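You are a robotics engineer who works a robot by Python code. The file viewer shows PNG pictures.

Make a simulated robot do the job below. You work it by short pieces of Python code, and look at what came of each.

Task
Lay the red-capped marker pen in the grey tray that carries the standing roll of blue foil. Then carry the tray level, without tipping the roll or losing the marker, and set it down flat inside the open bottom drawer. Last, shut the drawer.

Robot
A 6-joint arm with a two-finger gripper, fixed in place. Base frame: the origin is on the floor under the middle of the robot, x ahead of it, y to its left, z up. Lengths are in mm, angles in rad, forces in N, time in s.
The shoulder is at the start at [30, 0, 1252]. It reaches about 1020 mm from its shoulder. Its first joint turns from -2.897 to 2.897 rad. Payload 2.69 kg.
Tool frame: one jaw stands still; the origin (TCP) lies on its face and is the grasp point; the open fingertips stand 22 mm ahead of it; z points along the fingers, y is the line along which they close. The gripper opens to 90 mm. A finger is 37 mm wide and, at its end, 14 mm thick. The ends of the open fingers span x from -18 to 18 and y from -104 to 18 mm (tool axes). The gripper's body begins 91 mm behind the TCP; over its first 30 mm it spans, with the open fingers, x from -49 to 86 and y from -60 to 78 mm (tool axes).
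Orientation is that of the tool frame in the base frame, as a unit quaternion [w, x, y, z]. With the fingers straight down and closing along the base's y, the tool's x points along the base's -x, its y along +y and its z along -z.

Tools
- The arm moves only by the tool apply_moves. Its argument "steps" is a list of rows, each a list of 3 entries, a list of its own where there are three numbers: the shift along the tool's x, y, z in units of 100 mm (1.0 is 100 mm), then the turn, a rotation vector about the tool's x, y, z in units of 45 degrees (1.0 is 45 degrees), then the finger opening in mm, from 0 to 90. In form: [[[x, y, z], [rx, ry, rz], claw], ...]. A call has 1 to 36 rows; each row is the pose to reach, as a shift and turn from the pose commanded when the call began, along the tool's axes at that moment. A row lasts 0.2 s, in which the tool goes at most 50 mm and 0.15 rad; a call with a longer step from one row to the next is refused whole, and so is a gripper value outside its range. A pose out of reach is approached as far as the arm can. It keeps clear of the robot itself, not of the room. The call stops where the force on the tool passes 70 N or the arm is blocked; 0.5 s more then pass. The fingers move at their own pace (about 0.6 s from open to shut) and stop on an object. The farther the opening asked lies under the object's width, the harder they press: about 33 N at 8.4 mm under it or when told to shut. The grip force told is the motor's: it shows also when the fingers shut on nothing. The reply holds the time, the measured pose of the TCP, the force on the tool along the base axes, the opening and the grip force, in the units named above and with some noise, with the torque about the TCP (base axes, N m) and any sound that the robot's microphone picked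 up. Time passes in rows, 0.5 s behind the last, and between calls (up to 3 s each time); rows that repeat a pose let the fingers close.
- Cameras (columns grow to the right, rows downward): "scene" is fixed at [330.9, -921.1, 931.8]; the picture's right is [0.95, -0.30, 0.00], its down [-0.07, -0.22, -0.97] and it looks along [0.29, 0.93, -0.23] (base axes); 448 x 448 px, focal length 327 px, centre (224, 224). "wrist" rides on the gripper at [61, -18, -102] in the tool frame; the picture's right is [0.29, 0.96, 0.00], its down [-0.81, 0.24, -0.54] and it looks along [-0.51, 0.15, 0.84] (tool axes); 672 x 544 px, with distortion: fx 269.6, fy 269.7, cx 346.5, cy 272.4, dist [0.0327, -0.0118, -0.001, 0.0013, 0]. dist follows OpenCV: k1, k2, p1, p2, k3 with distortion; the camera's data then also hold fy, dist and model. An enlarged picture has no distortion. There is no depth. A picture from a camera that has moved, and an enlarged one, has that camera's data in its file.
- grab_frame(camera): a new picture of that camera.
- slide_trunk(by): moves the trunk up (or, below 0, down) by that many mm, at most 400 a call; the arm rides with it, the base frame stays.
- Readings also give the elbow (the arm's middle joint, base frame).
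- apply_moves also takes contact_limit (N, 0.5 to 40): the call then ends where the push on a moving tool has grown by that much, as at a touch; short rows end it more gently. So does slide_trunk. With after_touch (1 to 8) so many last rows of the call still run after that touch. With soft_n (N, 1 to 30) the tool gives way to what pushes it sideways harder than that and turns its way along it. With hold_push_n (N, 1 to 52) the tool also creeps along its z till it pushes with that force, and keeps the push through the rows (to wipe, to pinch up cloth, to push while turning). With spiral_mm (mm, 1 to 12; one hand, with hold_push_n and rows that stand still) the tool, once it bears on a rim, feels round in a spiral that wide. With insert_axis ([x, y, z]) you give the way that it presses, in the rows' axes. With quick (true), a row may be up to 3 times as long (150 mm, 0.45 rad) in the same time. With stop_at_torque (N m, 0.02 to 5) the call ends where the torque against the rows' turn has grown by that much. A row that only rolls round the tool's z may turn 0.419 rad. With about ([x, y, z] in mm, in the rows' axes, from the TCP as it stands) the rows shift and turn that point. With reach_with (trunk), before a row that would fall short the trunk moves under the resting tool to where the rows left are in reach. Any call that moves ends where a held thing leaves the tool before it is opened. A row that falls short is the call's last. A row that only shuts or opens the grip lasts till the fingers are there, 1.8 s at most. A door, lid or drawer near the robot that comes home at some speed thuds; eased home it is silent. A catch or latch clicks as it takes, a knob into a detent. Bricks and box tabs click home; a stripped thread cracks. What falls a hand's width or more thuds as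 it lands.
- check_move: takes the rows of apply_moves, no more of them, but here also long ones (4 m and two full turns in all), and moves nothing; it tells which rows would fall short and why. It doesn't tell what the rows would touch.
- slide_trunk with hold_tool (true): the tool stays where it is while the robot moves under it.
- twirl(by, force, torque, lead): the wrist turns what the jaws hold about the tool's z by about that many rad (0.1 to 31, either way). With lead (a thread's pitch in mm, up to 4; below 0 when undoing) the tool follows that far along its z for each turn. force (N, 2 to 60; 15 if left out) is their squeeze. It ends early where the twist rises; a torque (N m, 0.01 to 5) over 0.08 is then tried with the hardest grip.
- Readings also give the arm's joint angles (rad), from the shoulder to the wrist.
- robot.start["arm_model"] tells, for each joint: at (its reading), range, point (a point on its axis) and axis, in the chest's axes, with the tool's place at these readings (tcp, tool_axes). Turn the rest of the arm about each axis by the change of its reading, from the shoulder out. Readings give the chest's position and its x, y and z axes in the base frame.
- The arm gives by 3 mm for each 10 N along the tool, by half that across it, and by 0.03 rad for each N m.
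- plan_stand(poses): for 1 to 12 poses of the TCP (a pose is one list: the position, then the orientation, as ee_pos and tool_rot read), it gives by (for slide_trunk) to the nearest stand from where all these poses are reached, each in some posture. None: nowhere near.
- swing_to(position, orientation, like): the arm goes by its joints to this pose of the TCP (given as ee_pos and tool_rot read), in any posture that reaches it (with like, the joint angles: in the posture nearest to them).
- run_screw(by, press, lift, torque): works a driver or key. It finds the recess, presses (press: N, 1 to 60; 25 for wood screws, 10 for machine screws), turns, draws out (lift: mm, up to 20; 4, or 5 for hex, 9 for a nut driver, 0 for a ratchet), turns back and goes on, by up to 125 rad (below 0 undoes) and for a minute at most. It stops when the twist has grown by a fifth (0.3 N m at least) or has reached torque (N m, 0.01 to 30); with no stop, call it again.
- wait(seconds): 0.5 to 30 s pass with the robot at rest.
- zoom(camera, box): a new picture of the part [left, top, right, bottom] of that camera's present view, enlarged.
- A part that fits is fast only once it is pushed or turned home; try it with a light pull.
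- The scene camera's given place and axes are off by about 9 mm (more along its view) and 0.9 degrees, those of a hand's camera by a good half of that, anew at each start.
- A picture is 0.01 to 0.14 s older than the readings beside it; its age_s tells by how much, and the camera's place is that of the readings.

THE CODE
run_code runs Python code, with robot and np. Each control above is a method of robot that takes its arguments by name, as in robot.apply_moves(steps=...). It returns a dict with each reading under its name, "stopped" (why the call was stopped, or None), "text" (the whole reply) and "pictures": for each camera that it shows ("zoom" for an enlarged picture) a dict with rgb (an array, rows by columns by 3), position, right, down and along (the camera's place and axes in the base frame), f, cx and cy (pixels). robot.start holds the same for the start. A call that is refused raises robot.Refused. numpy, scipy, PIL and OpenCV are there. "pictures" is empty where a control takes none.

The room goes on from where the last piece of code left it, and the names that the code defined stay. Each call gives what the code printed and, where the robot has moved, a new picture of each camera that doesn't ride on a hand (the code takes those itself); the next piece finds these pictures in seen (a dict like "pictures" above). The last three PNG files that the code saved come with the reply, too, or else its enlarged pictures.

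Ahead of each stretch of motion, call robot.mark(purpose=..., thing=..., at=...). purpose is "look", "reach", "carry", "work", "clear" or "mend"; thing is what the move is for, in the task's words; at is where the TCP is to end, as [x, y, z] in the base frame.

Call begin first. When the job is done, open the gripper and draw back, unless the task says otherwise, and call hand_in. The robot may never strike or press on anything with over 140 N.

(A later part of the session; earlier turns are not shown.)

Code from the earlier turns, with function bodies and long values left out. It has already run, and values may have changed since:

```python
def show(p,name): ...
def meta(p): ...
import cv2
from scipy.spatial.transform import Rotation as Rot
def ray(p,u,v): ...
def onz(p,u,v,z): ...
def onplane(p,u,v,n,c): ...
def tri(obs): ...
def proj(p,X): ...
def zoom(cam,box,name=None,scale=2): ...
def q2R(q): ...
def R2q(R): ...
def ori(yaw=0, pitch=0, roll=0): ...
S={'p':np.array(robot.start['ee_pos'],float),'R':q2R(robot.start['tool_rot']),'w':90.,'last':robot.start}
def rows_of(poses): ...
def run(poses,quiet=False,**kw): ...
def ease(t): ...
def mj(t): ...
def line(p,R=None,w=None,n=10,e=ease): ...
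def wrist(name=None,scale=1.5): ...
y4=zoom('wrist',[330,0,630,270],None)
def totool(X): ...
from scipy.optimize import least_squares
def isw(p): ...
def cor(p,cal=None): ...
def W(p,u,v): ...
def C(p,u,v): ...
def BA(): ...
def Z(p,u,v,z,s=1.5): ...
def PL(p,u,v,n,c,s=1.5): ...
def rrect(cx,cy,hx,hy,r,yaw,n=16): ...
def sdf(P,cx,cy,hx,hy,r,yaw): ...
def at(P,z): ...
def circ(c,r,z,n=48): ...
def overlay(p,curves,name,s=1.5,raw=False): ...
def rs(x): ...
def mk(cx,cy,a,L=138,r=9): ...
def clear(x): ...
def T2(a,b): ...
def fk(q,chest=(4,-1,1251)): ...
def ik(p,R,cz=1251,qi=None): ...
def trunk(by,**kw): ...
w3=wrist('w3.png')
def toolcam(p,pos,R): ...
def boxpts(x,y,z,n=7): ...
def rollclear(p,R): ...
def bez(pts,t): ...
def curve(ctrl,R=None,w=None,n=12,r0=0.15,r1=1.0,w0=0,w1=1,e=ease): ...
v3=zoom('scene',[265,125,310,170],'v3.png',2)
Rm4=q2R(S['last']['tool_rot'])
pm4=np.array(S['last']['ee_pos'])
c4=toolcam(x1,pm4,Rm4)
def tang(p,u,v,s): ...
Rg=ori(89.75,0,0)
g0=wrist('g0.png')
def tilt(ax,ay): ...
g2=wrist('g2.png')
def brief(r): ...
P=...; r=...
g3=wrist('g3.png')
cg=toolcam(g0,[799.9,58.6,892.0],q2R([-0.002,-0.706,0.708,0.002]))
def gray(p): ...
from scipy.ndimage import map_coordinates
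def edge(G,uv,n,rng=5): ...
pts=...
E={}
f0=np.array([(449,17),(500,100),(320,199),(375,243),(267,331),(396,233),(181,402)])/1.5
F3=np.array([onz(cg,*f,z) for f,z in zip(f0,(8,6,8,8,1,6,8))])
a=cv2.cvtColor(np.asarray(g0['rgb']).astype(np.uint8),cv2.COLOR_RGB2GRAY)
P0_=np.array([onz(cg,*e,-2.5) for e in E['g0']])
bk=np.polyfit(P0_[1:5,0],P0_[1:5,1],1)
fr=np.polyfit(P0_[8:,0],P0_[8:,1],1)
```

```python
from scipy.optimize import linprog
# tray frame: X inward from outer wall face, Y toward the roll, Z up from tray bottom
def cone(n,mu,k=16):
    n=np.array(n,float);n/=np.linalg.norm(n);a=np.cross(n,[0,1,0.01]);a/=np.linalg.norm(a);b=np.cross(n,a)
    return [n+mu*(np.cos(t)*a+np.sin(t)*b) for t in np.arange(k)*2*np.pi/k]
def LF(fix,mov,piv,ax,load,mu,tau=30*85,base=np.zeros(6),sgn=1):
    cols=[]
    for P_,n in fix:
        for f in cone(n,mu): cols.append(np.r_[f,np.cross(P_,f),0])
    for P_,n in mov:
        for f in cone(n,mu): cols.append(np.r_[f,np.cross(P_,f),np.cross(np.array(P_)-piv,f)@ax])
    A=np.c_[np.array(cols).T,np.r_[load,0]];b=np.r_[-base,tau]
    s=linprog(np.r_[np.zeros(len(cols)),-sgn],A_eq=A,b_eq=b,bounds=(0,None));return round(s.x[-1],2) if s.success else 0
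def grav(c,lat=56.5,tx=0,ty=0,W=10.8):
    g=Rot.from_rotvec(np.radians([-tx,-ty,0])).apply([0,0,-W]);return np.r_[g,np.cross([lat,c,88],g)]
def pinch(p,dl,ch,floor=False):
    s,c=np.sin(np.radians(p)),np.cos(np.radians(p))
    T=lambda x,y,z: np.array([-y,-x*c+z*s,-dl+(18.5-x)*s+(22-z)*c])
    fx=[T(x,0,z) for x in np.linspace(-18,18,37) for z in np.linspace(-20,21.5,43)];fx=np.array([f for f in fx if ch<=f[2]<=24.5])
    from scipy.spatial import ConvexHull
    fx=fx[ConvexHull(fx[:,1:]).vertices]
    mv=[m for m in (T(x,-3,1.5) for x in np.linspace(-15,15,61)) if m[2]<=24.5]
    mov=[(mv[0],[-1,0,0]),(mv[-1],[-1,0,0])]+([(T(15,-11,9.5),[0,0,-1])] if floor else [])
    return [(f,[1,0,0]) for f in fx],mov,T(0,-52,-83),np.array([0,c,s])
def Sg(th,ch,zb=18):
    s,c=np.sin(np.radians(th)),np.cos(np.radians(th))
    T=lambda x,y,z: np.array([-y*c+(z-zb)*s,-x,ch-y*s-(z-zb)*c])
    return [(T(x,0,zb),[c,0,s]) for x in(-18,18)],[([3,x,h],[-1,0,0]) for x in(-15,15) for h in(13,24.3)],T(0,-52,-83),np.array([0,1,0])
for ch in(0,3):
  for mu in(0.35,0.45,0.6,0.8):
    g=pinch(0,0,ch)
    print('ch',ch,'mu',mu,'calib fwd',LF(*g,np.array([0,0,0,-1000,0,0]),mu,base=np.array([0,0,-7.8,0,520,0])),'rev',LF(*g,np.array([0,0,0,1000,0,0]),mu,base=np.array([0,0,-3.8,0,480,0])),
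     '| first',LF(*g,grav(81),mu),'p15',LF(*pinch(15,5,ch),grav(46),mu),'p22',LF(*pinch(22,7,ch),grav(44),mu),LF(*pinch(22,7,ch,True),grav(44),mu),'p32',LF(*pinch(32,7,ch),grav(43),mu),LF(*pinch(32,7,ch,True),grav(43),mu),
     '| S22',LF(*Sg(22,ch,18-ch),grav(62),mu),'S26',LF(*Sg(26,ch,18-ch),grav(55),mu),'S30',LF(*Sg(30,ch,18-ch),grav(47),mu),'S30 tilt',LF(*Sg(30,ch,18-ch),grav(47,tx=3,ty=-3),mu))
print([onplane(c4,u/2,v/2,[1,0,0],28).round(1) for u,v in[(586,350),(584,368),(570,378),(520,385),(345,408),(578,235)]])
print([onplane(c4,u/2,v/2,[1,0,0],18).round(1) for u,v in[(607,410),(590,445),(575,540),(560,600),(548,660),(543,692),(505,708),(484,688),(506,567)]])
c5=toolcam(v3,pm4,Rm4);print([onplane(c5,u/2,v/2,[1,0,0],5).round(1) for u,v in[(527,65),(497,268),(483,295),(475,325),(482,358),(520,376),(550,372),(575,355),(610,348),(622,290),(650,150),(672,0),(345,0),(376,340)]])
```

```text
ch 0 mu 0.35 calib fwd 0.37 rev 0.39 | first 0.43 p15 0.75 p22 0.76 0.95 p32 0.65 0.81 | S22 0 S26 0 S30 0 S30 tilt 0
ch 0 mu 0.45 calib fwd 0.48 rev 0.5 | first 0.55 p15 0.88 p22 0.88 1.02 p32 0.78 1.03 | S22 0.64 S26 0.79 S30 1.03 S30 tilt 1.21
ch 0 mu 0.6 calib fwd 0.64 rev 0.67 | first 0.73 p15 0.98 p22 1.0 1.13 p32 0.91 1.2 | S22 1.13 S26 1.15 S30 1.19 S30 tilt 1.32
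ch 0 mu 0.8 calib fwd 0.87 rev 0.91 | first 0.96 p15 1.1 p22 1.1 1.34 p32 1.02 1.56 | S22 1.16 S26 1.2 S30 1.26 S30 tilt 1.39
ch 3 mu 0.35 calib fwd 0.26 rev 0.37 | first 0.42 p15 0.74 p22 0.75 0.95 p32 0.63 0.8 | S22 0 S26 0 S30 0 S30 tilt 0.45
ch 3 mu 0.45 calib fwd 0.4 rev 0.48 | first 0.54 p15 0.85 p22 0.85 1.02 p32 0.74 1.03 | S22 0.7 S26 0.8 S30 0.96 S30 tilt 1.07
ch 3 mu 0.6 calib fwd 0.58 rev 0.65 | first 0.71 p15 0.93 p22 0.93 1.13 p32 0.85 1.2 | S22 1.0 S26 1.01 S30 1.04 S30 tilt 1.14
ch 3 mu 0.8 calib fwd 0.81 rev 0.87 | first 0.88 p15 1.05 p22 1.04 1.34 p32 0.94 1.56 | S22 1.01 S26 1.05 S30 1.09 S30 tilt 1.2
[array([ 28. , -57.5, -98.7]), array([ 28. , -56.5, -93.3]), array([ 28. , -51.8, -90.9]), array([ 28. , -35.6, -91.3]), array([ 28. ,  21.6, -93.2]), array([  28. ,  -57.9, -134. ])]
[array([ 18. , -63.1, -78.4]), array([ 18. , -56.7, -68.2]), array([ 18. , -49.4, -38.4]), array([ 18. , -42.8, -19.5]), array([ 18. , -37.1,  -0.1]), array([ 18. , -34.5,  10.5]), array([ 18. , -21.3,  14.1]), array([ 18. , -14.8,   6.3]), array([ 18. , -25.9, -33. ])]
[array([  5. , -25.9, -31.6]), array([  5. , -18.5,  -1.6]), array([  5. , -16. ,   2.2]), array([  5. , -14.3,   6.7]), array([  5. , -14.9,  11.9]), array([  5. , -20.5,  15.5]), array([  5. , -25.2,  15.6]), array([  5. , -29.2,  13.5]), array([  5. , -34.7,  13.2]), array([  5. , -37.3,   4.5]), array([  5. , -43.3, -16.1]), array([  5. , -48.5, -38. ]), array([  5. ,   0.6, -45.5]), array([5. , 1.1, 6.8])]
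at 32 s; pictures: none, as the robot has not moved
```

```python
def Sg2(th,ch,zb,flat=True,floor=False):
    f,m,piv,ax=Sg(th,ch,zb-ch)
    if not flat:m=[([3,x,24.5],[-np.cos(np.radians(th-20)),0,-np.sin(np.radians(th-20))]) for x in(-15,15)]
    if floor:m=m+[([12,x,4],[0,0,-1]) for x in(-15,15)]
    return f,m,piv,ax
for ch in(0,3):
  for mu in(0.38,0.44,0.55):
    print('ch',ch,'mu',mu)
    for nm,g,c,c2 in[('p15f',pinch(15,8,ch,True),46,53),('p22f',pinch(22,8,ch,True),44,52),('p30f',pinch(30,8,ch,True),43,53),('p22',pinch(22,8,ch),44,52),('S22',Sg2(22,ch,18),40,51),('S22deep',Sg2(22,ch,13),40,51),('S22floor',Sg2(22,ch,12,floor=True),40,51),('S29',Sg2(29,ch,18),38,50),('S29deep',Sg2(29,ch,13),38,50),('S29floor',Sg2(29,ch,11,floor=True),38,50),('S32edge',Sg2(32,ch,13,False),40,51)]:
        print('  ',nm,'level',LF(*g,grav(c),mu),'min',LF(*g,grav(c),mu,sgn=-1),'tilt',LF(*g,grav(c,tx=2,ty=-4),mu),'| roll at wall',LF(*g,grav(c2,46.5),mu),'in corner',LF(*g,grav(c2-17,46.5),mu),'| roll back,c=0',LF(*g,grav(0,63),mu))
print(grav(40,tx=2,ty=-4),grav(40))
```

```text
ch 0 mu 0.38
   p15f level 0.94 min 0.0 tilt 1.04 | roll at wall 1.02 in corner 1.13 | roll back,c=0 0.92
   p22f level 0.98 min 0.0 tilt 1.08 | roll at wall 1.01 in corner 1.16 | roll back,c=0 0.98
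   p30f level 0.96 min 0.0 tilt 1.02 | roll at wall 0.85 in corner 1.07 | roll back,c=0 1.05
   p22 level 0.81 min 0.0 tilt 0.88 | roll at wall 0.72 in corner 1.0 | roll back,c=0 0.98
   S22 level 1.14 min 0.51 tilt 1.29 | roll at wall 0 in corner 1.4 | roll back,c=0 1.04
   S22deep level 1.21 min 0.54 tilt 1.36 | roll at wall 0 in corner 1.47 | roll back,c=0 1.09
   S22floor level 1.22 min 0.0 tilt 1.37 | roll at wall 1.46 in corner 1.48 | roll back,c=0 1.1
   S29 level 1.13 min 0.48 tilt 1.29 | roll at wall 0 in corner 1.41 | roll back,c=0 1.07
   S29deep level 1.19 min 0.51 tilt 1.35 | roll at wall 0 in corner 1.48 | roll back,c=0 1.12
   S29floor level 1.25 min 0.0 tilt 1.41 | roll at wall 1.45 in corner 1.52 | roll back,c=0 1.14
   S32edge level 1.17 min 1.07 tilt 1.33 | roll at wall 0 in corner 1.44 | roll back,c=0 1.13
ch 0 mu 0.44
   p15f level 0.98 min 0.0 tilt 1.09 | roll at wall 1.11 in corner 1.17 | roll back,c=0 0.95
   p22f level 1.02 min 0.0 tilt 1.12 | roll at wall 1.15 in corner 1.21 | roll back,c=0 1.01
   p30f level 1.04 min 0.0 tilt 1.15 | roll at wall 1.02 in corner 1.22 | roll back,c=0 1.08
   p22 level 0.87 min 0.0 tilt 0.96 | roll at wall 0.81 in corner 1.07 | roll back,c=0 1.01
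   S22 level 1.15 min 0.5 tilt 1.3 | roll at wall 0.79 in corner 1.4 | roll back,c=0 1.04
   S22deep level 1.21 min 0.53 tilt 1.36 | roll at wall 0.83 in corner 1.47 | roll back,c=0 1.09
   S22floor level 1.22 min 0.0 tilt 1.38 | roll at wall 1.48 in corner 1.48 | roll back,c=0 1.1
   S29 level 1.17 min 0.47 tilt 1.33 | roll at wall 0.67 in corner 1.44 | roll back,c=0 1.08
   S29deep level 1.23 min 0.5 tilt 1.39 | roll at wall 0.7 in corner 1.51 | roll back,c=0 1.13
   S29floor level 1.27 min 0.0 tilt 1.43 | roll at wall 1.5 in corner 1.55 | roll back,c=0 1.15
   S32edge level 1.2 min 1.03 tilt 1.36 | roll at wall 0 in corner 1.48 | roll back,c=0 1.14
ch 0 mu 0.55
   p15f level 1.06 min 0.0 tilt 1.17 | roll at wall 1.21 in corner 1.25 | roll back,c=0 1.01
   p22f level 1.09 min 0.0 tilt 1.21 | roll at wall 1.24 in corner 1.29 | roll back,c=0 1.07
   p30f level 1.14 min 0.0 tilt 1.26 | roll at wall 1.28 in corner 1.34 | roll back,c=0 1.14
   p22 level 0.95 min 0.0 tilt 1.05 | roll at wall 0.95 in corner 1.17 | roll back,c=0 1.07
   S22 level 1.16 min 0.49 tilt 1.31 | roll at wall 1.26 in corner 1.41 | roll back,c=0 1.05
   S22deep level 1.21 min 0.52 tilt 1.36 | roll at wall 1.33 in corner 1.47 | roll back,c=0 1.09
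   S22floor level 1.52 min 0.0 tilt 1.7 | roll at wall 1.81 in corner 1.81 | roll back,c=0 1.37
   S29 level 1.21 min 0.46 tilt 1.37 | roll at wall 1.27 in corner 1.49 | roll back,c=0 1.1
   S29deep level 1.26 min 0.48 tilt 1.43 | roll at wall 1.35 in corner 1.55 | roll back,c=0 1.15
   S29floor level 1.34 min 0.0 tilt 1.51 | roll at wall 1.63 in corner 1.63 | roll back,c=0 1.2
   S32edge level 1.25 min 0.99 tilt 1.41 | roll at wall 1.41 in corner 1.53 | roll back,c=0 1.17
ch 3 mu 0.38
   p15f level 0.85 min 0.0 tilt 0.94 | roll at wall 0.98 in corner 1.01 | roll back,c=0 0.81
   p22f level 0.98 min 0.0 tilt 1.08 | roll at wall 1.01 in corner 1.16 | roll back,c=0 0.94
   p30f level 0.95 min 0.0 tilt 1.01 | roll at wall 0.85 in corner 1.06 | roll back,c=0 0.99
   p22 level 0.79 min 0.0 tilt 0.86 | roll at wall 0.72 in corner 0.98 | roll back,c=0 0.94
   S22 level 1.0 min 0.38 tilt 1.12 | roll at wall 0.61 in corner 1.22 | roll back,c=0 0.91
   S22deep level 1.06 min 0.4 tilt 1.18 | roll at wall 0.65 in corner 1.28 | roll back,c=0 0.95
   S22floor level 1.07 min 0.0 tilt 1.2 | roll at wall 1.27 in corner 1.3 | roll back,c=0 0.96
   S29 level 0.99 min 0.36 tilt 1.12 | roll at wall 0 in corner 1.22 | roll back,c=0 0.93
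   S29deep level 1.04 min 0.38 tilt 1.17 | roll at wall 0 in corner 1.28 | roll back,c=0 0.97
   S29floor level 1.09 min 0.0 tilt 1.22 | roll at wall 1.27 in corner 1.33 | roll back,c=0 0.99
   S32edge level 1.03 min 0.92 tilt 1.16 | roll at wall 0 in corner 1.26 | roll back,c=0 0.98
ch 3 mu 0.44
   p15f level 0.88 min 0.0 tilt 0.98 | roll at wall 1.02 in corner 1.05 | roll back,c=0 0.83
   p22f level 1.01 min 0.0 tilt 1.12 | roll at wall 1.15 in corner 1.21 | roll back,c=0 0.97
   p30f level 1.04 min 0.0 tilt 1.15 | roll at wall 1.02 in corner 1.22 | roll back,c=0 1.02
   p22 level 0.84 min 0.0 tilt 0.92 | roll at wall 0.8 in corner 1.04 | roll back,c=0 0.97
   S22 level 1.01 min 0.38 tilt 1.13 | roll at wall 0.86 in corner 1.23 | roll back,c=0 0.91
   S22deep level 1.06 min 0.4 tilt 1.19 | roll at wall 0.91 in corner 1.29 | roll back,c=0 0.95
   S22floor level 1.07 min 0.0 tilt 1.2 | roll at wall 1.3 in corner 1.3 | roll back,c=0 0.96
   S29 level 1.02 min 0.35 tilt 1.15 | roll at wall 0.78 in corner 1.25 | roll back,c=0 0.94
   S29deep level 1.07 min 0.37 tilt 1.2 | roll at wall 0.82 in corner 1.31 | roll back,c=0 0.98
   S29floor level 1.11 min 0.0 tilt 1.25 | roll at wall 1.31 in corner 1.35 | roll back,c=0 1.0
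   S32edge level 1.05 min 0.89 tilt 1.18 | roll at wall 0 in corner 1.29 | roll back,c=0 1.0
ch 3 mu 0.55
   p15f level 0.96 min 0.0 tilt 1.07 | roll at wall 1.11 in corner 1.14 | roll back,c=0 0.88
   p22f level 1.09 min 0.0 tilt 1.21 | roll at wall 1.24 in corner 1.29 | roll back,c=0 1.03
   p30f level 1.14 min 0.0 tilt 1.26 | roll at wall 1.28 in corner 1.34 | roll back,c=0 1.1
   p22 level 0.89 min 0.0 tilt 0.99 | roll at wall 0.92 in corner 1.1 | roll back,c=0 1.03
   S22 level 1.01 min 0.36 tilt 1.14 | roll at wall 1.21 in corner 1.24 | roll back,c=0 0.92
   S22deep level 1.06 min 0.39 tilt 1.19 | roll at wall 1.28 in corner 1.29 | roll back,c=0 0.95
   S22floor level 1.37 min 0.0 tilt 1.53 | roll at wall 1.63 in corner 1.63 | roll back,c=0 1.24
   S29 level 1.05 min 0.34 tilt 1.18 | roll at wall 1.19 in corner 1.29 | roll back,c=0 0.95
   S29deep level 1.1 min 0.36 tilt 1.23 | roll at wall 1.25 in corner 1.34 | roll back,c=0 0.99
   S29floor level 1.21 min 0.0 tilt 1.35 | roll at wall 1.46 in corner 1.46 | roll back,c=0 1.08
   S32edge level 1.09 min 0.86 tilt 1.22 | roll at wall 1.25 in corner 1.33 | roll back,c=0 1.02
[  -0.75321688   -0.37660844  -10.76711802 -397.54317786  542.0590823
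    8.85029837] [   0.     0.   -10.8 -432.   610.2    0. ]
at 32 s; pictures: none, as the robot has not moved
```

```python
robot.mark(purpose='mend',thing='grey tray',at=[711,59,893])
P=line([801.1,59,892.6],tilt(0.2,0.3),0,n=3)
r=run(P,quiet=True);brief(r)
P=line([711.5,59,892.8],tilt(0.2,0.3),0,n=16)
r=run(P,quiet=True);brief(r)
g4=wrist('g4.png');v1=zoom('wrist',[130,200,400,460],'v1.png',1.5)
x1=zoom('scene',[195,65,305,175],'x1.png',2)
```

```text
32.9 [800.2, 59.4, 893.8] F [0.1, -0.5, -4.5] T [0.44, 0.36, 0.02] w 2.9 30.2 tilt [ 1.78 -0.17  0.09] None
36.4 [710.8, 59.3, 892.8] F [1.3, -0.6, -4.0] T [0.43, 0.33, -0.26] w 2.9 29.9 tilt [ 0.65 -0.   -0.24] None
at 36 s; pictures: scene, g4.png, v1.png, x1.png
```

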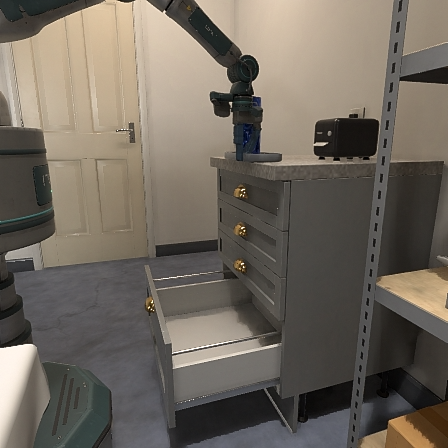

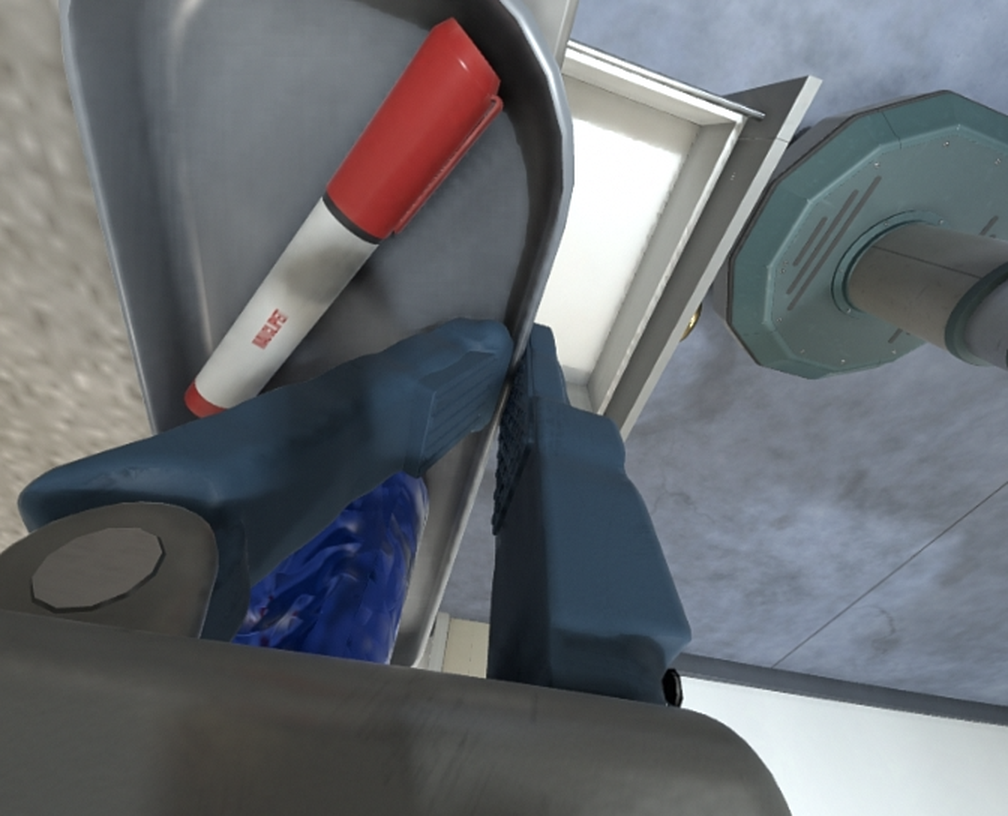

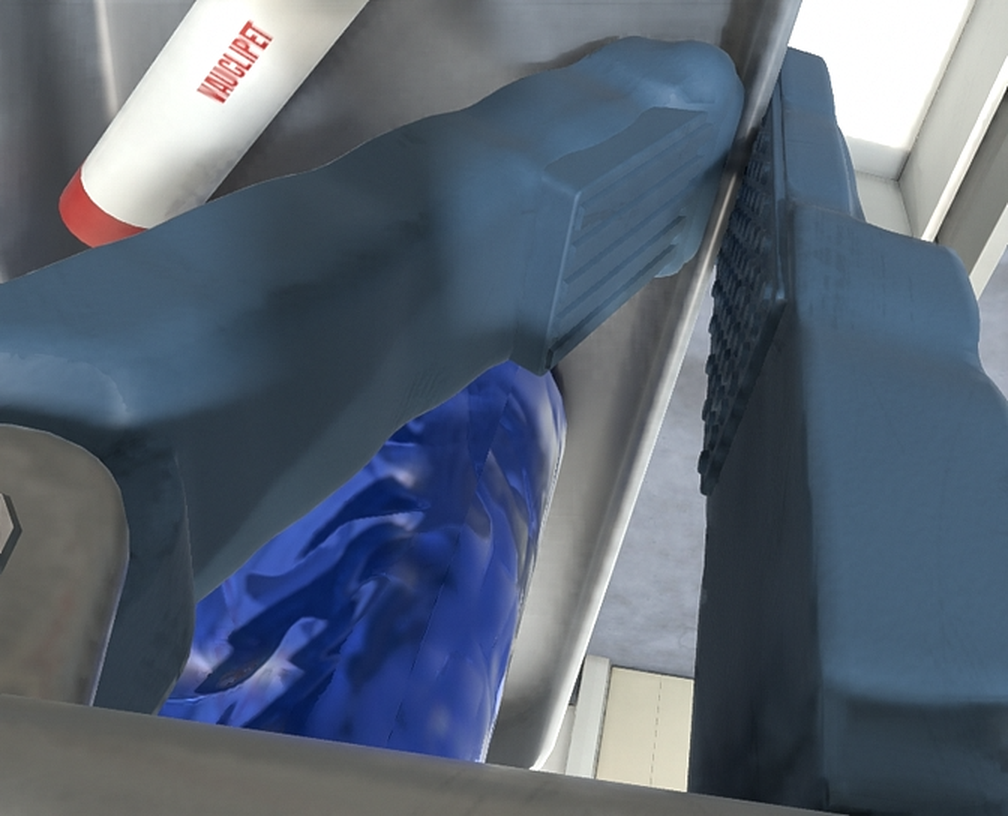

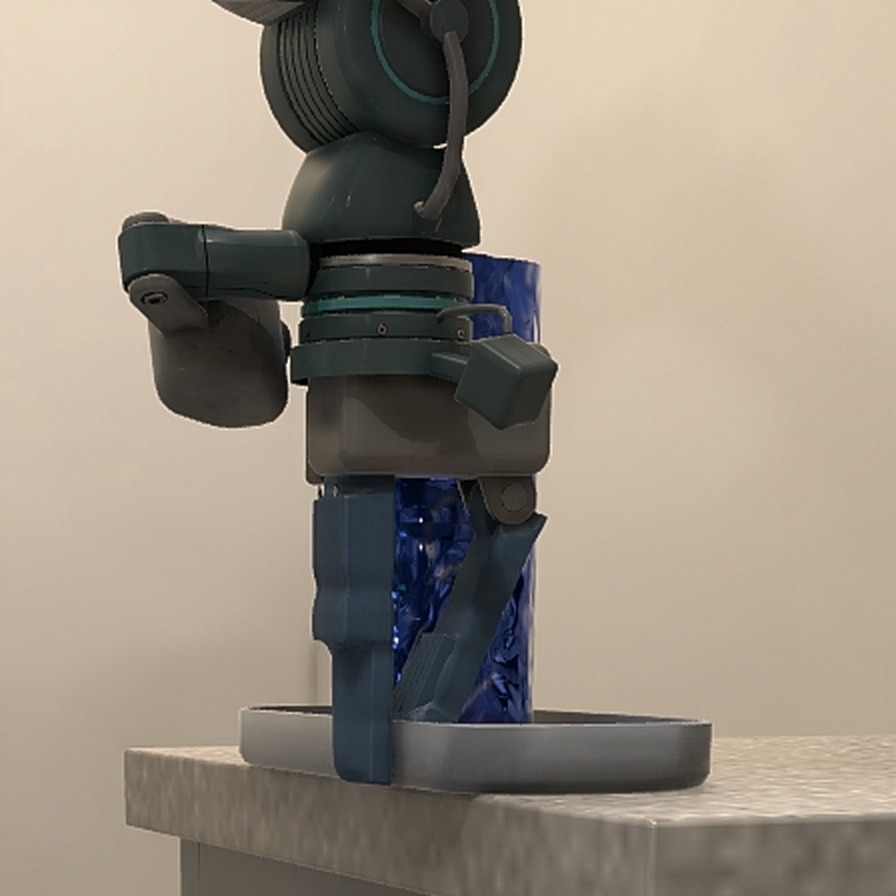

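```python
TT=[tang(v1,487,760,1.5),tang(v1,540,540,1.5),tang(x1,542,265,2),tang(x1,533,715,2)]
BP=[Z(v1,u,v,874.5) for u,v in[(553,372),(563,400)]]
s=least_squares(lambda x:[abs(n@x[:2]-c)-40 for n,c in TT]+[np.linalg.norm(b[:2]-x)-40 for b in BP],[765,142]);print('roll',s.x,np.round(s.fun,1))
print('wall',Z(g4,572,190,894.5),Z(v1,690,350,894.5),Z(v1,560,720,894.5),'counter edge',Z(g4,578,2,869.6),Z(g4,563,60,869.6))
P=[(S['p'],tilt(0.2,0.1),6),(S['p']+[-2,0,0],Rg,14),(S['p']+[-5,0,0],Rg,14)]
r=run(P,quiet=True);brief(r)
r=trunk(-200,hold_tool=True)
g5=wrist('g5.png')
```

```text
roll [767.29753254 141.72914414] [-0.5 -0.9 -0.7 -0.2  0.6 -0. ]
wall [712.8956945   -1.51526099 894.5       ] [711.39999261  87.80220089 894.5       ] [713.28914664 212.48595842 894.5       ] counter edge [721.94990183 -36.78230384 869.6       ] [721.82062143 -26.11184602 869.6       ]
37.4 [705.6, 59.1, 893.1] F [-0.9, 0.5, -0.3] T [-0.01, -0.01, 0.0] w 13.9 0.0 tilt [-0.08 -0.08 -0.07] None
t: 40.9
ee_pos: [706.1, 58.5, 893.7]
tool_rot: [0.0, -0.705, 0.709, -0.001]
contact_force: [-0.2, 0.6, -0.4]
ft_torque: [-0.02, -0.02, 0.02]
width: 13.9
gripper_force: 0.1
joint angles: [-0.087, 0.745, 0.0, 1.126, 0.0, 1.265, -1.477]
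elbow: [332.1, 27.2, 1208.9]
trunk travel left (down, up): [-5.0, 535.0]
chest position: [3.2, -0.2, 936.4]
chest axes: [[1.0, 0.0, -0.0038], [0.0, 1.0, -0.0003], [0.0038, 0.0003, 1.0]] None
at 41 s; pictures: scene, g5.png
```

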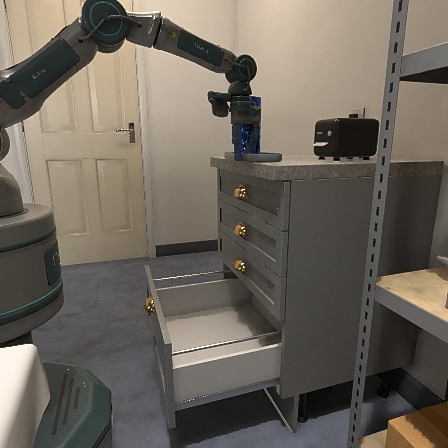

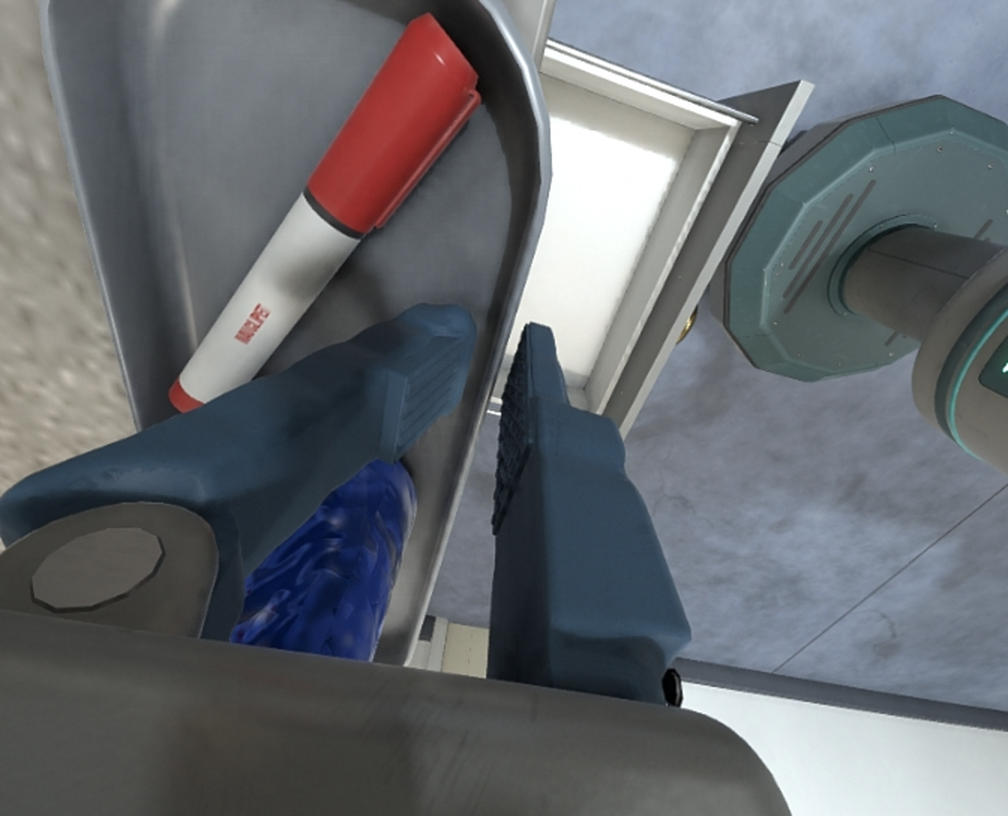

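```python
WX=711.0;YAW=89.6
def Spose(th,zb,g,Y,pit=0):
    R=ori(YAW,pit,th);return np.array([WX+0.007*(Y-59),Y,869.7])-R.apply([0,-g,zb]),R
ROLL=np.array([767.3,141.7])
def mfinger(w):
    prof=np.array([(-63.1,-78.4),(-56.7,-68.2),(-49,-38.4),(-43.3,-16),(-37.3,4.5),(-34.7,13.2),(-25,15.6),(-20.5,15.5),(-14.9,11.9),(-14.3,6.7),(-18.5,-1.6),(-25.9,-31.6)])-[-52,-83]
    a=np.radians((15.2-w)*0.64);c,s=np.cos(a),np.sin(a);q=np.c_[prof[:,0]*c+prof[:,1]*s,-prof[:,0]*s+prof[:,1]*c]+[-52,-83]
    return np.array([[x,y,z] for y,z in q for x in(-18,0,18)])
GB=np.vstack([boxpts((-31,31),(-57,24),(-137,-92)),boxpts((-24,24),(-62,-42),(-88,-78),3),boxpts((30,86),(-40,5),(-150,-95)),boxpts((-50,-23),(-15,35),(-140,-89)),boxpts((-35,35),(20,80),(-180,-105)),boxpts((-25,25),(20,106),(-182,-142)),boxpts((-19,19),(0,23),(-91,-30)),boxpts((-19,19),(0,17),(-30,21))]+[circ((0,2),44,z) for z in range(-240,-119,20)])
GP=np.vstack([GB,mfinger(14)])
S['p']=np.array([706.2,58.8,893.2]);S['R']=Rg
P=[]
for i in range(1,11):
    t=ease(i/10);u=ease(np.clip((i/10-.3)/.7,0,1))
    p,R=Spose(24*t,23.5-8*t,4.8-.5*t,58.8+31*u);P.append((p,R,14));print(p.round(1),rollclear(p,R).round(1))
robot.mark(purpose='reach',thing='grey tray',at=[702,101,881])
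r=run(P,contact_limit=3)
g6=wrist('g6.png');v1=zoom('wrist',[250,170,410,370],'v1.png',1.5)
x1=zoom('scene',[205,105,275,175],'x1.png',2)
```

```text
[705.9  58.8 892.9] 12.5
[705.3  58.8 892.1] 13.0
[704.4  58.8 891. ] 14.1
[703.4  60.6 889.5] 14.6
[702.5  65.  887.8] 13.8
[701.9  71.1 886.1] 13.0
[701.4  77.7 884.6] 11.6
[701.1  83.7 883.3] 10.3
[701.   88.2 882.4] 6.9
[701.   89.9 882.1] 5.7
t: 43.6
ee_pos: [700.2, 91.4, 882.3]
tool_rot: [0.147, -0.689, 0.694, -0.148]
contact_force: [0.3, 0.7, -0.6]
ft_torque: [0.0, -0.02, -0.04]
width: 13.9
gripper_force: 0.1
joint angles: [-0.159, 0.527, 0.0, 1.602, -0.124, 0.595, -1.314]
elbow: [265.0, 40.8, 1269.6]
joints allow a turn about the tool's z of: [4.363, -1.571]
trunk travel left (down, up): [-5.0, 535.0]
chest position: [2.8, -0.1, 936.3]
chest axes: [[1.0, 0.0, -0.0033], [0.0, 1.0, -0.0005], [0.0033, 0.0005, 1.0]] 
stopped: None cmd [701.   89.9 882.1] rot err deg [ 0.   -0.08 -0.01]
at 44 s; pictures: scene, g6.png, v1.png, x1.png
```

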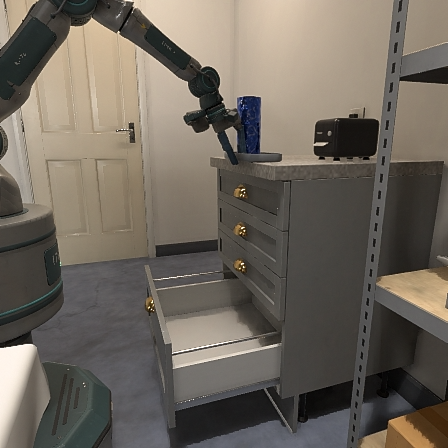

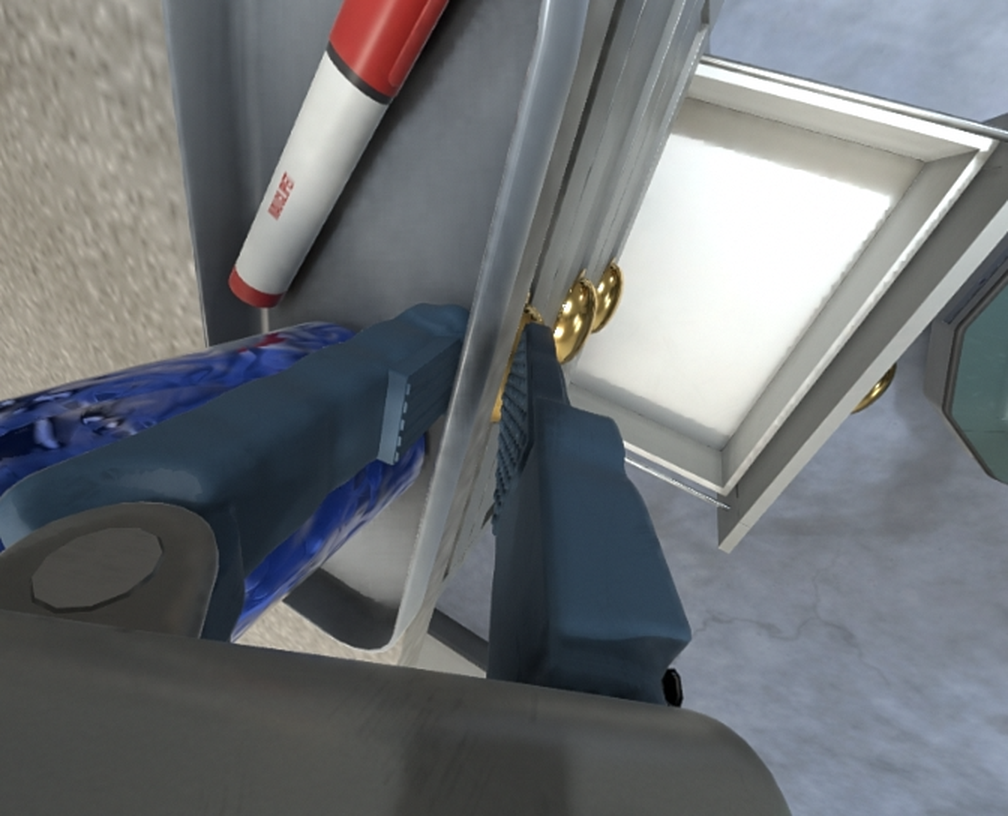

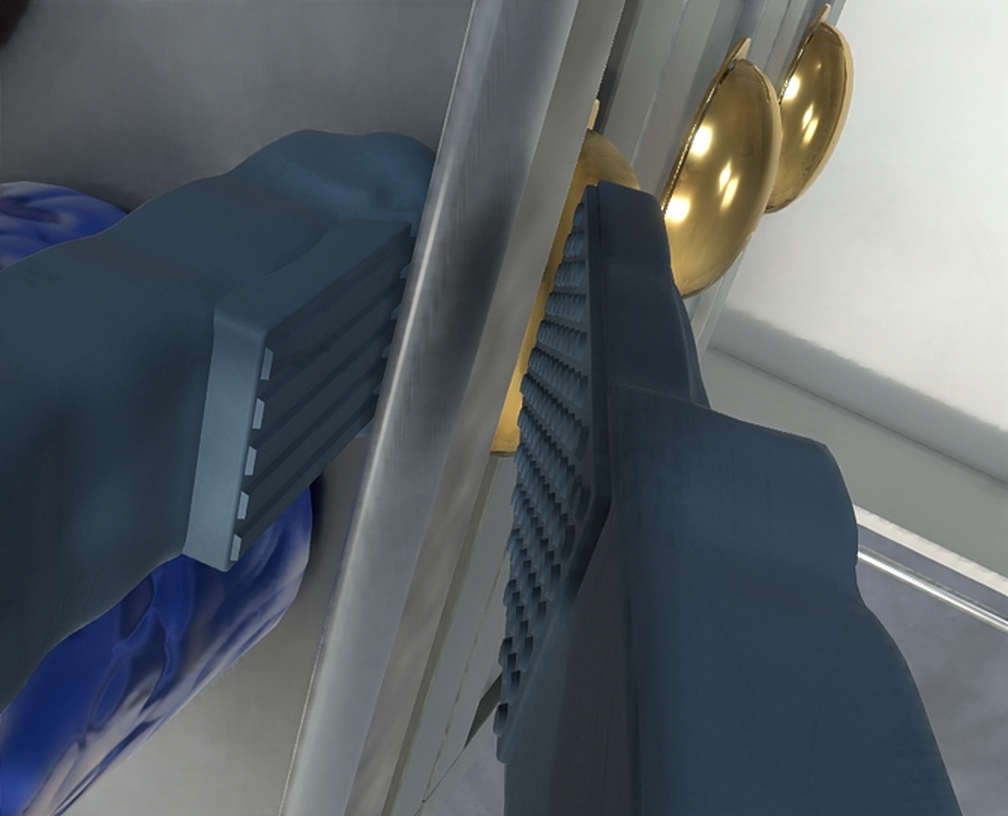

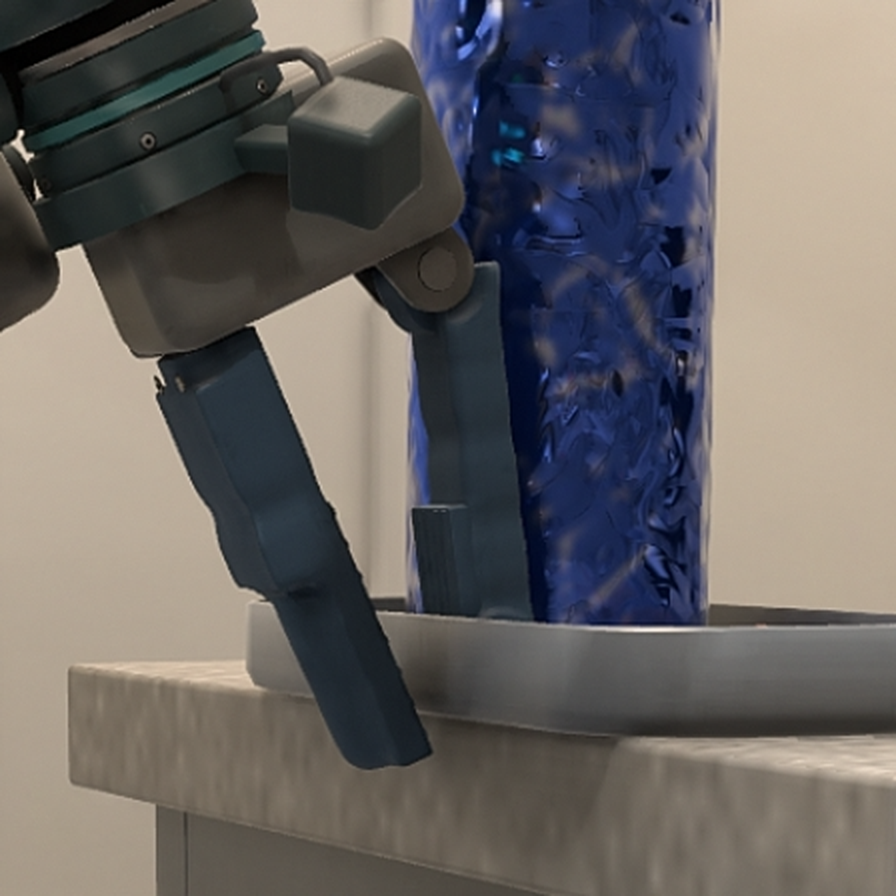

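```python
print('rim inner',[Z(v1,u,v,894.5).round(1) for u,v in[(473,2),(418,240),(365,465),(280,812)]])
print('bottom',[Z(v1,u,v,873).round(1) for u,v in[(578,2),(495,280),(440,470),(345,812)]])
print('counter bottom edge',[Z(v1,u,v,831.5).round(1) for u,v in[(624,2),(550,240),(492,450)]])
TT=[tang(v1,275,625,1.5),tang(v1,60,812,1.5),tang(g6,280,328,1.5),tang(g6,2,400,1.5),tang(x1,709,600,2),tang(x1,407,560,2)]
BP=[Z(v1,u,v,874.5) for u,v in[(20,181),(70,187),(125,210),(311,490),(308,555),(292,603)]]
s=least_squares(lambda x:[abs(n@x[:2]-c)-x[2] for n,c in TT]+[np.linalg.norm(b[:2]-x[:2])-x[2] for b in BP],[765,142,40]);print('roll',s.x,np.round(s.fun,1))
pm8=np.array(S['last']['ee_pos']);Rm8=q2R(S['last']['tool_rot'])
print('finger',(Rm8.apply(mfinger(14)[1::3])+pm8).round(1)[:,[0,2]].tolist())
print('pad top corner',tri([(cor(v1),266/1.5,333/1.5),(cor(x1),431/2,507/2)]),'heel',PL(v1,300,130,[0,1,0],75),'pad low',PL(v1,412,224,[0,1,0],75))
print('drawer',[Z(g6,u,v,182).round(0) for u,v in[(926,161),(722,450)]],[Z(g6,u,v,415.5).round(0) for u,v in[(718,548),(729,553)]])
print('floor corners',tri([(cor(g6),926/1.5,161/1.5),(cor(y4),308/1.5,122/1.5),(cor(g4),700/1.5,126/1.5)]),tri([(cor(g6),722/1.5,450/1.5),(cor(y4),671/1.5,438/1.5),(cor(w3),751/1.5,262/1.5)]))
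```

```text
rim inner [array([716.9,  50.7, 894.5]), array([716.9,  75. , 894.5]), array([717. , 104.2, 894.5]), array([717.7, 168.8, 894.5])]
bottom [array([715.1,  51.8, 873. ]), array([715.8,  86.2, 873. ]), array([716.1, 116.2, 873. ]), array([716.2, 191.1, 873. ])]
counter bottom edge [array([723.9,  58.1, 831.5]), array([724.2,  96.4, 831.5]), array([723.3, 138.4, 831.5])]
roll [769.72376677 138.56035644  39.19414281] [-0.1 -0.5  1.8  1.4 -3.1  4.7  1.   0.1 -0.8 -2.3 -1.7 -0.6]
finger [[725.8, 979.5], [724.0, 967.6], [728.7, 937.1], [732.3, 914.3], [734.9, 893.1], [736.0, 884.1], [728.0, 878.1], [723.9, 876.4], [717.3, 877.5], [714.7, 882.0], [715.3, 891.3], [710.2, 921.8]]
pad top corner (array([709.9,  74.6, 922.7]), [4.3, 4.3]) heel [740.78660109  75.         881.68602112] pad low [719.32374878  75.         891.69467686]
drawer [array([ 454., -108.,  182.]), array([451., 401., 182.])] [array([437., 450., 416.]), array([420., 449., 416.])]
floor corners (array([469.1, -97.6, 247.6]), [2.2, 5.5, 3.6]) (array([439.4, 418.8, 142. ]), [1.0, 12.5, 13.5])
at 44 s; pictures: none, as the robot has not moved
```

```python
p0=S['p'].copy()
P=[(p0+[0.03*k,1.1*k,0],S['R'],14) for k in range(1,11)]
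r=run(P,contact_limit=2)
v1=zoom('wrist',[250,170,410,370],'v1.png',1.5)
x1=zoom('scene',[205,105,275,175],'x1.png',2)
```

```text
t: 45.9
ee_pos: [700.8, 102.6, 882.2]
tool_rot: [0.147, -0.689, 0.694, -0.148]
contact_force: [0.8, 0.0, 0.0]
ft_torque: [-0.01, -0.01, -0.01]
width: 13.9
gripper_force: 0.0
joint angles: [-0.178, 0.532, 0.0, 1.592, -0.136, 0.604, -1.288]
elbow: [266.6, 40.2, 1263.8]
joints allow a turn about the tool's z of: [4.189, -1.571]
trunk travel left (down, up): [-5.0, 535.0]
chest position: [2.8, -0.0, 936.4]
chest axes: [[1.0, 0.0, -0.0033], [0.0, 1.0, -0.0006], [0.0033, 0.0006, 1.0]] 
stopped: None cmd [701.3 100.9 882.1] rot err deg [ 0.   -0.08 -0.01]
at 46 s; pictures: scene, v1.png, x1.png
```

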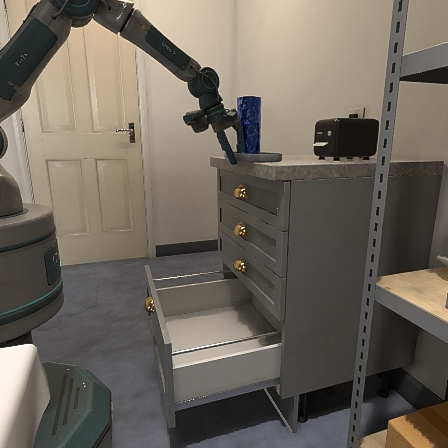

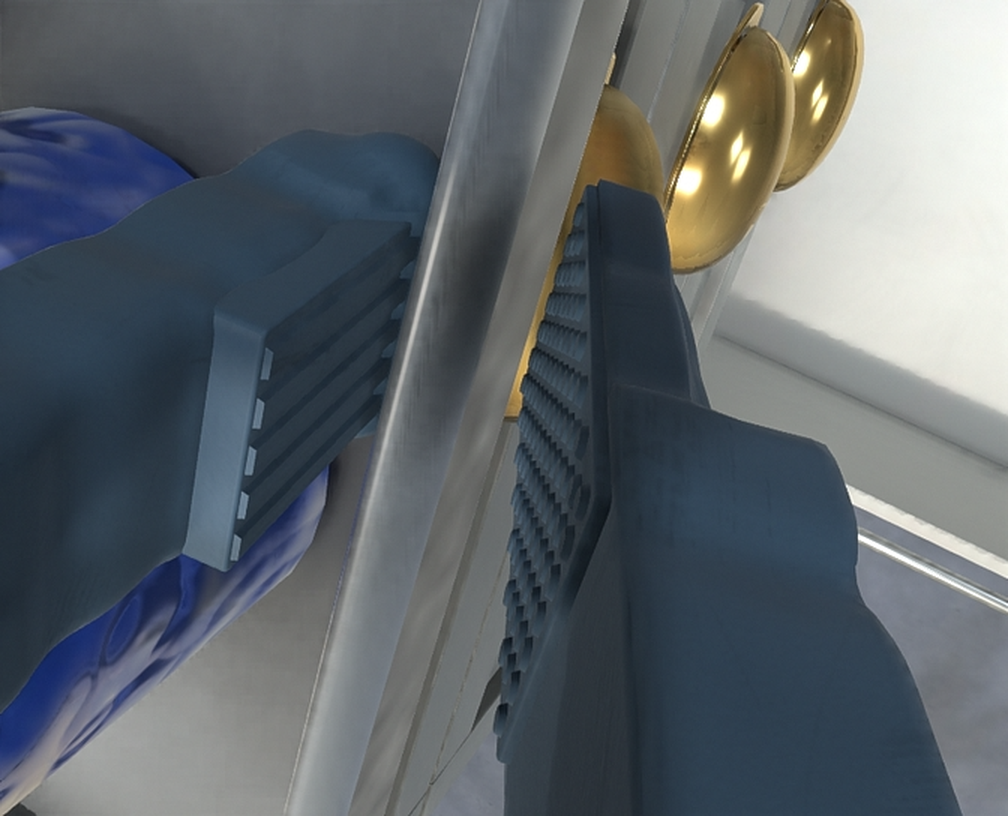

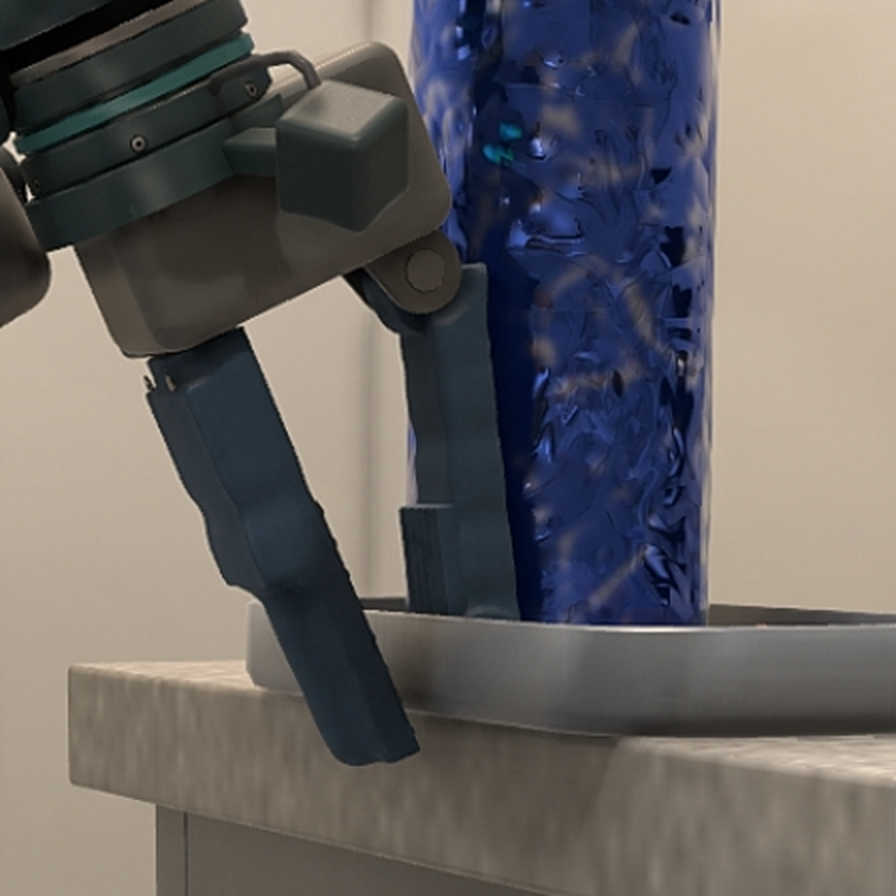

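```python
YG=101.3
pa,Ra=Spose(25,14.5,2.3,YG);pb,Rb=Spose(26,13.5,0,YG)
r=run([(pa,Ra,10),(pb,Rb,6),(pb,Rb,0),(pb,Rb,0),(pb,Rb,0)])
h0=wrist('h0.png');v1=zoom('wrist',[250,170,410,370],'v1.png',1.5)
x1=zoom('scene',[205,90,290,175],'x1.png',2);xs0=x1;st0=r
```

```text
t: 52.2
ee_pos: [704.4, 100.5, 881.2]
tool_rot: [0.156, -0.686, 0.693, -0.159]
contact_force: [0.3, -0.4, 1.9]
mean force: [0.16, -0.14, 1.16]
ft_torque: [0.02, 0.06, 0.03]
width: 7.9
gripper_force: 5.2
joint angles: [-0.178, 0.532, 0.0, 1.604, -0.157, 0.565, -1.269]
elbow: [266.5, 43.0, 1267.8]
joints allow a turn about the tool's z of: [4.189, -1.745]
trunk travel left (down, up): [-5.0, 535.0]
chest position: [2.7, -0.1, 936.4]
chest axes: [[1.0, 0.0, -0.0032], [0.0, 1.0, -0.0004], [0.0032, 0.0004, 1.0]] 
stopped: None cmd [705.4 101.3 881.8] rot err deg [-0.11  0.27 -0.21]
at 52 s; pictures: scene, h0.png, v1.png, x1.png
```

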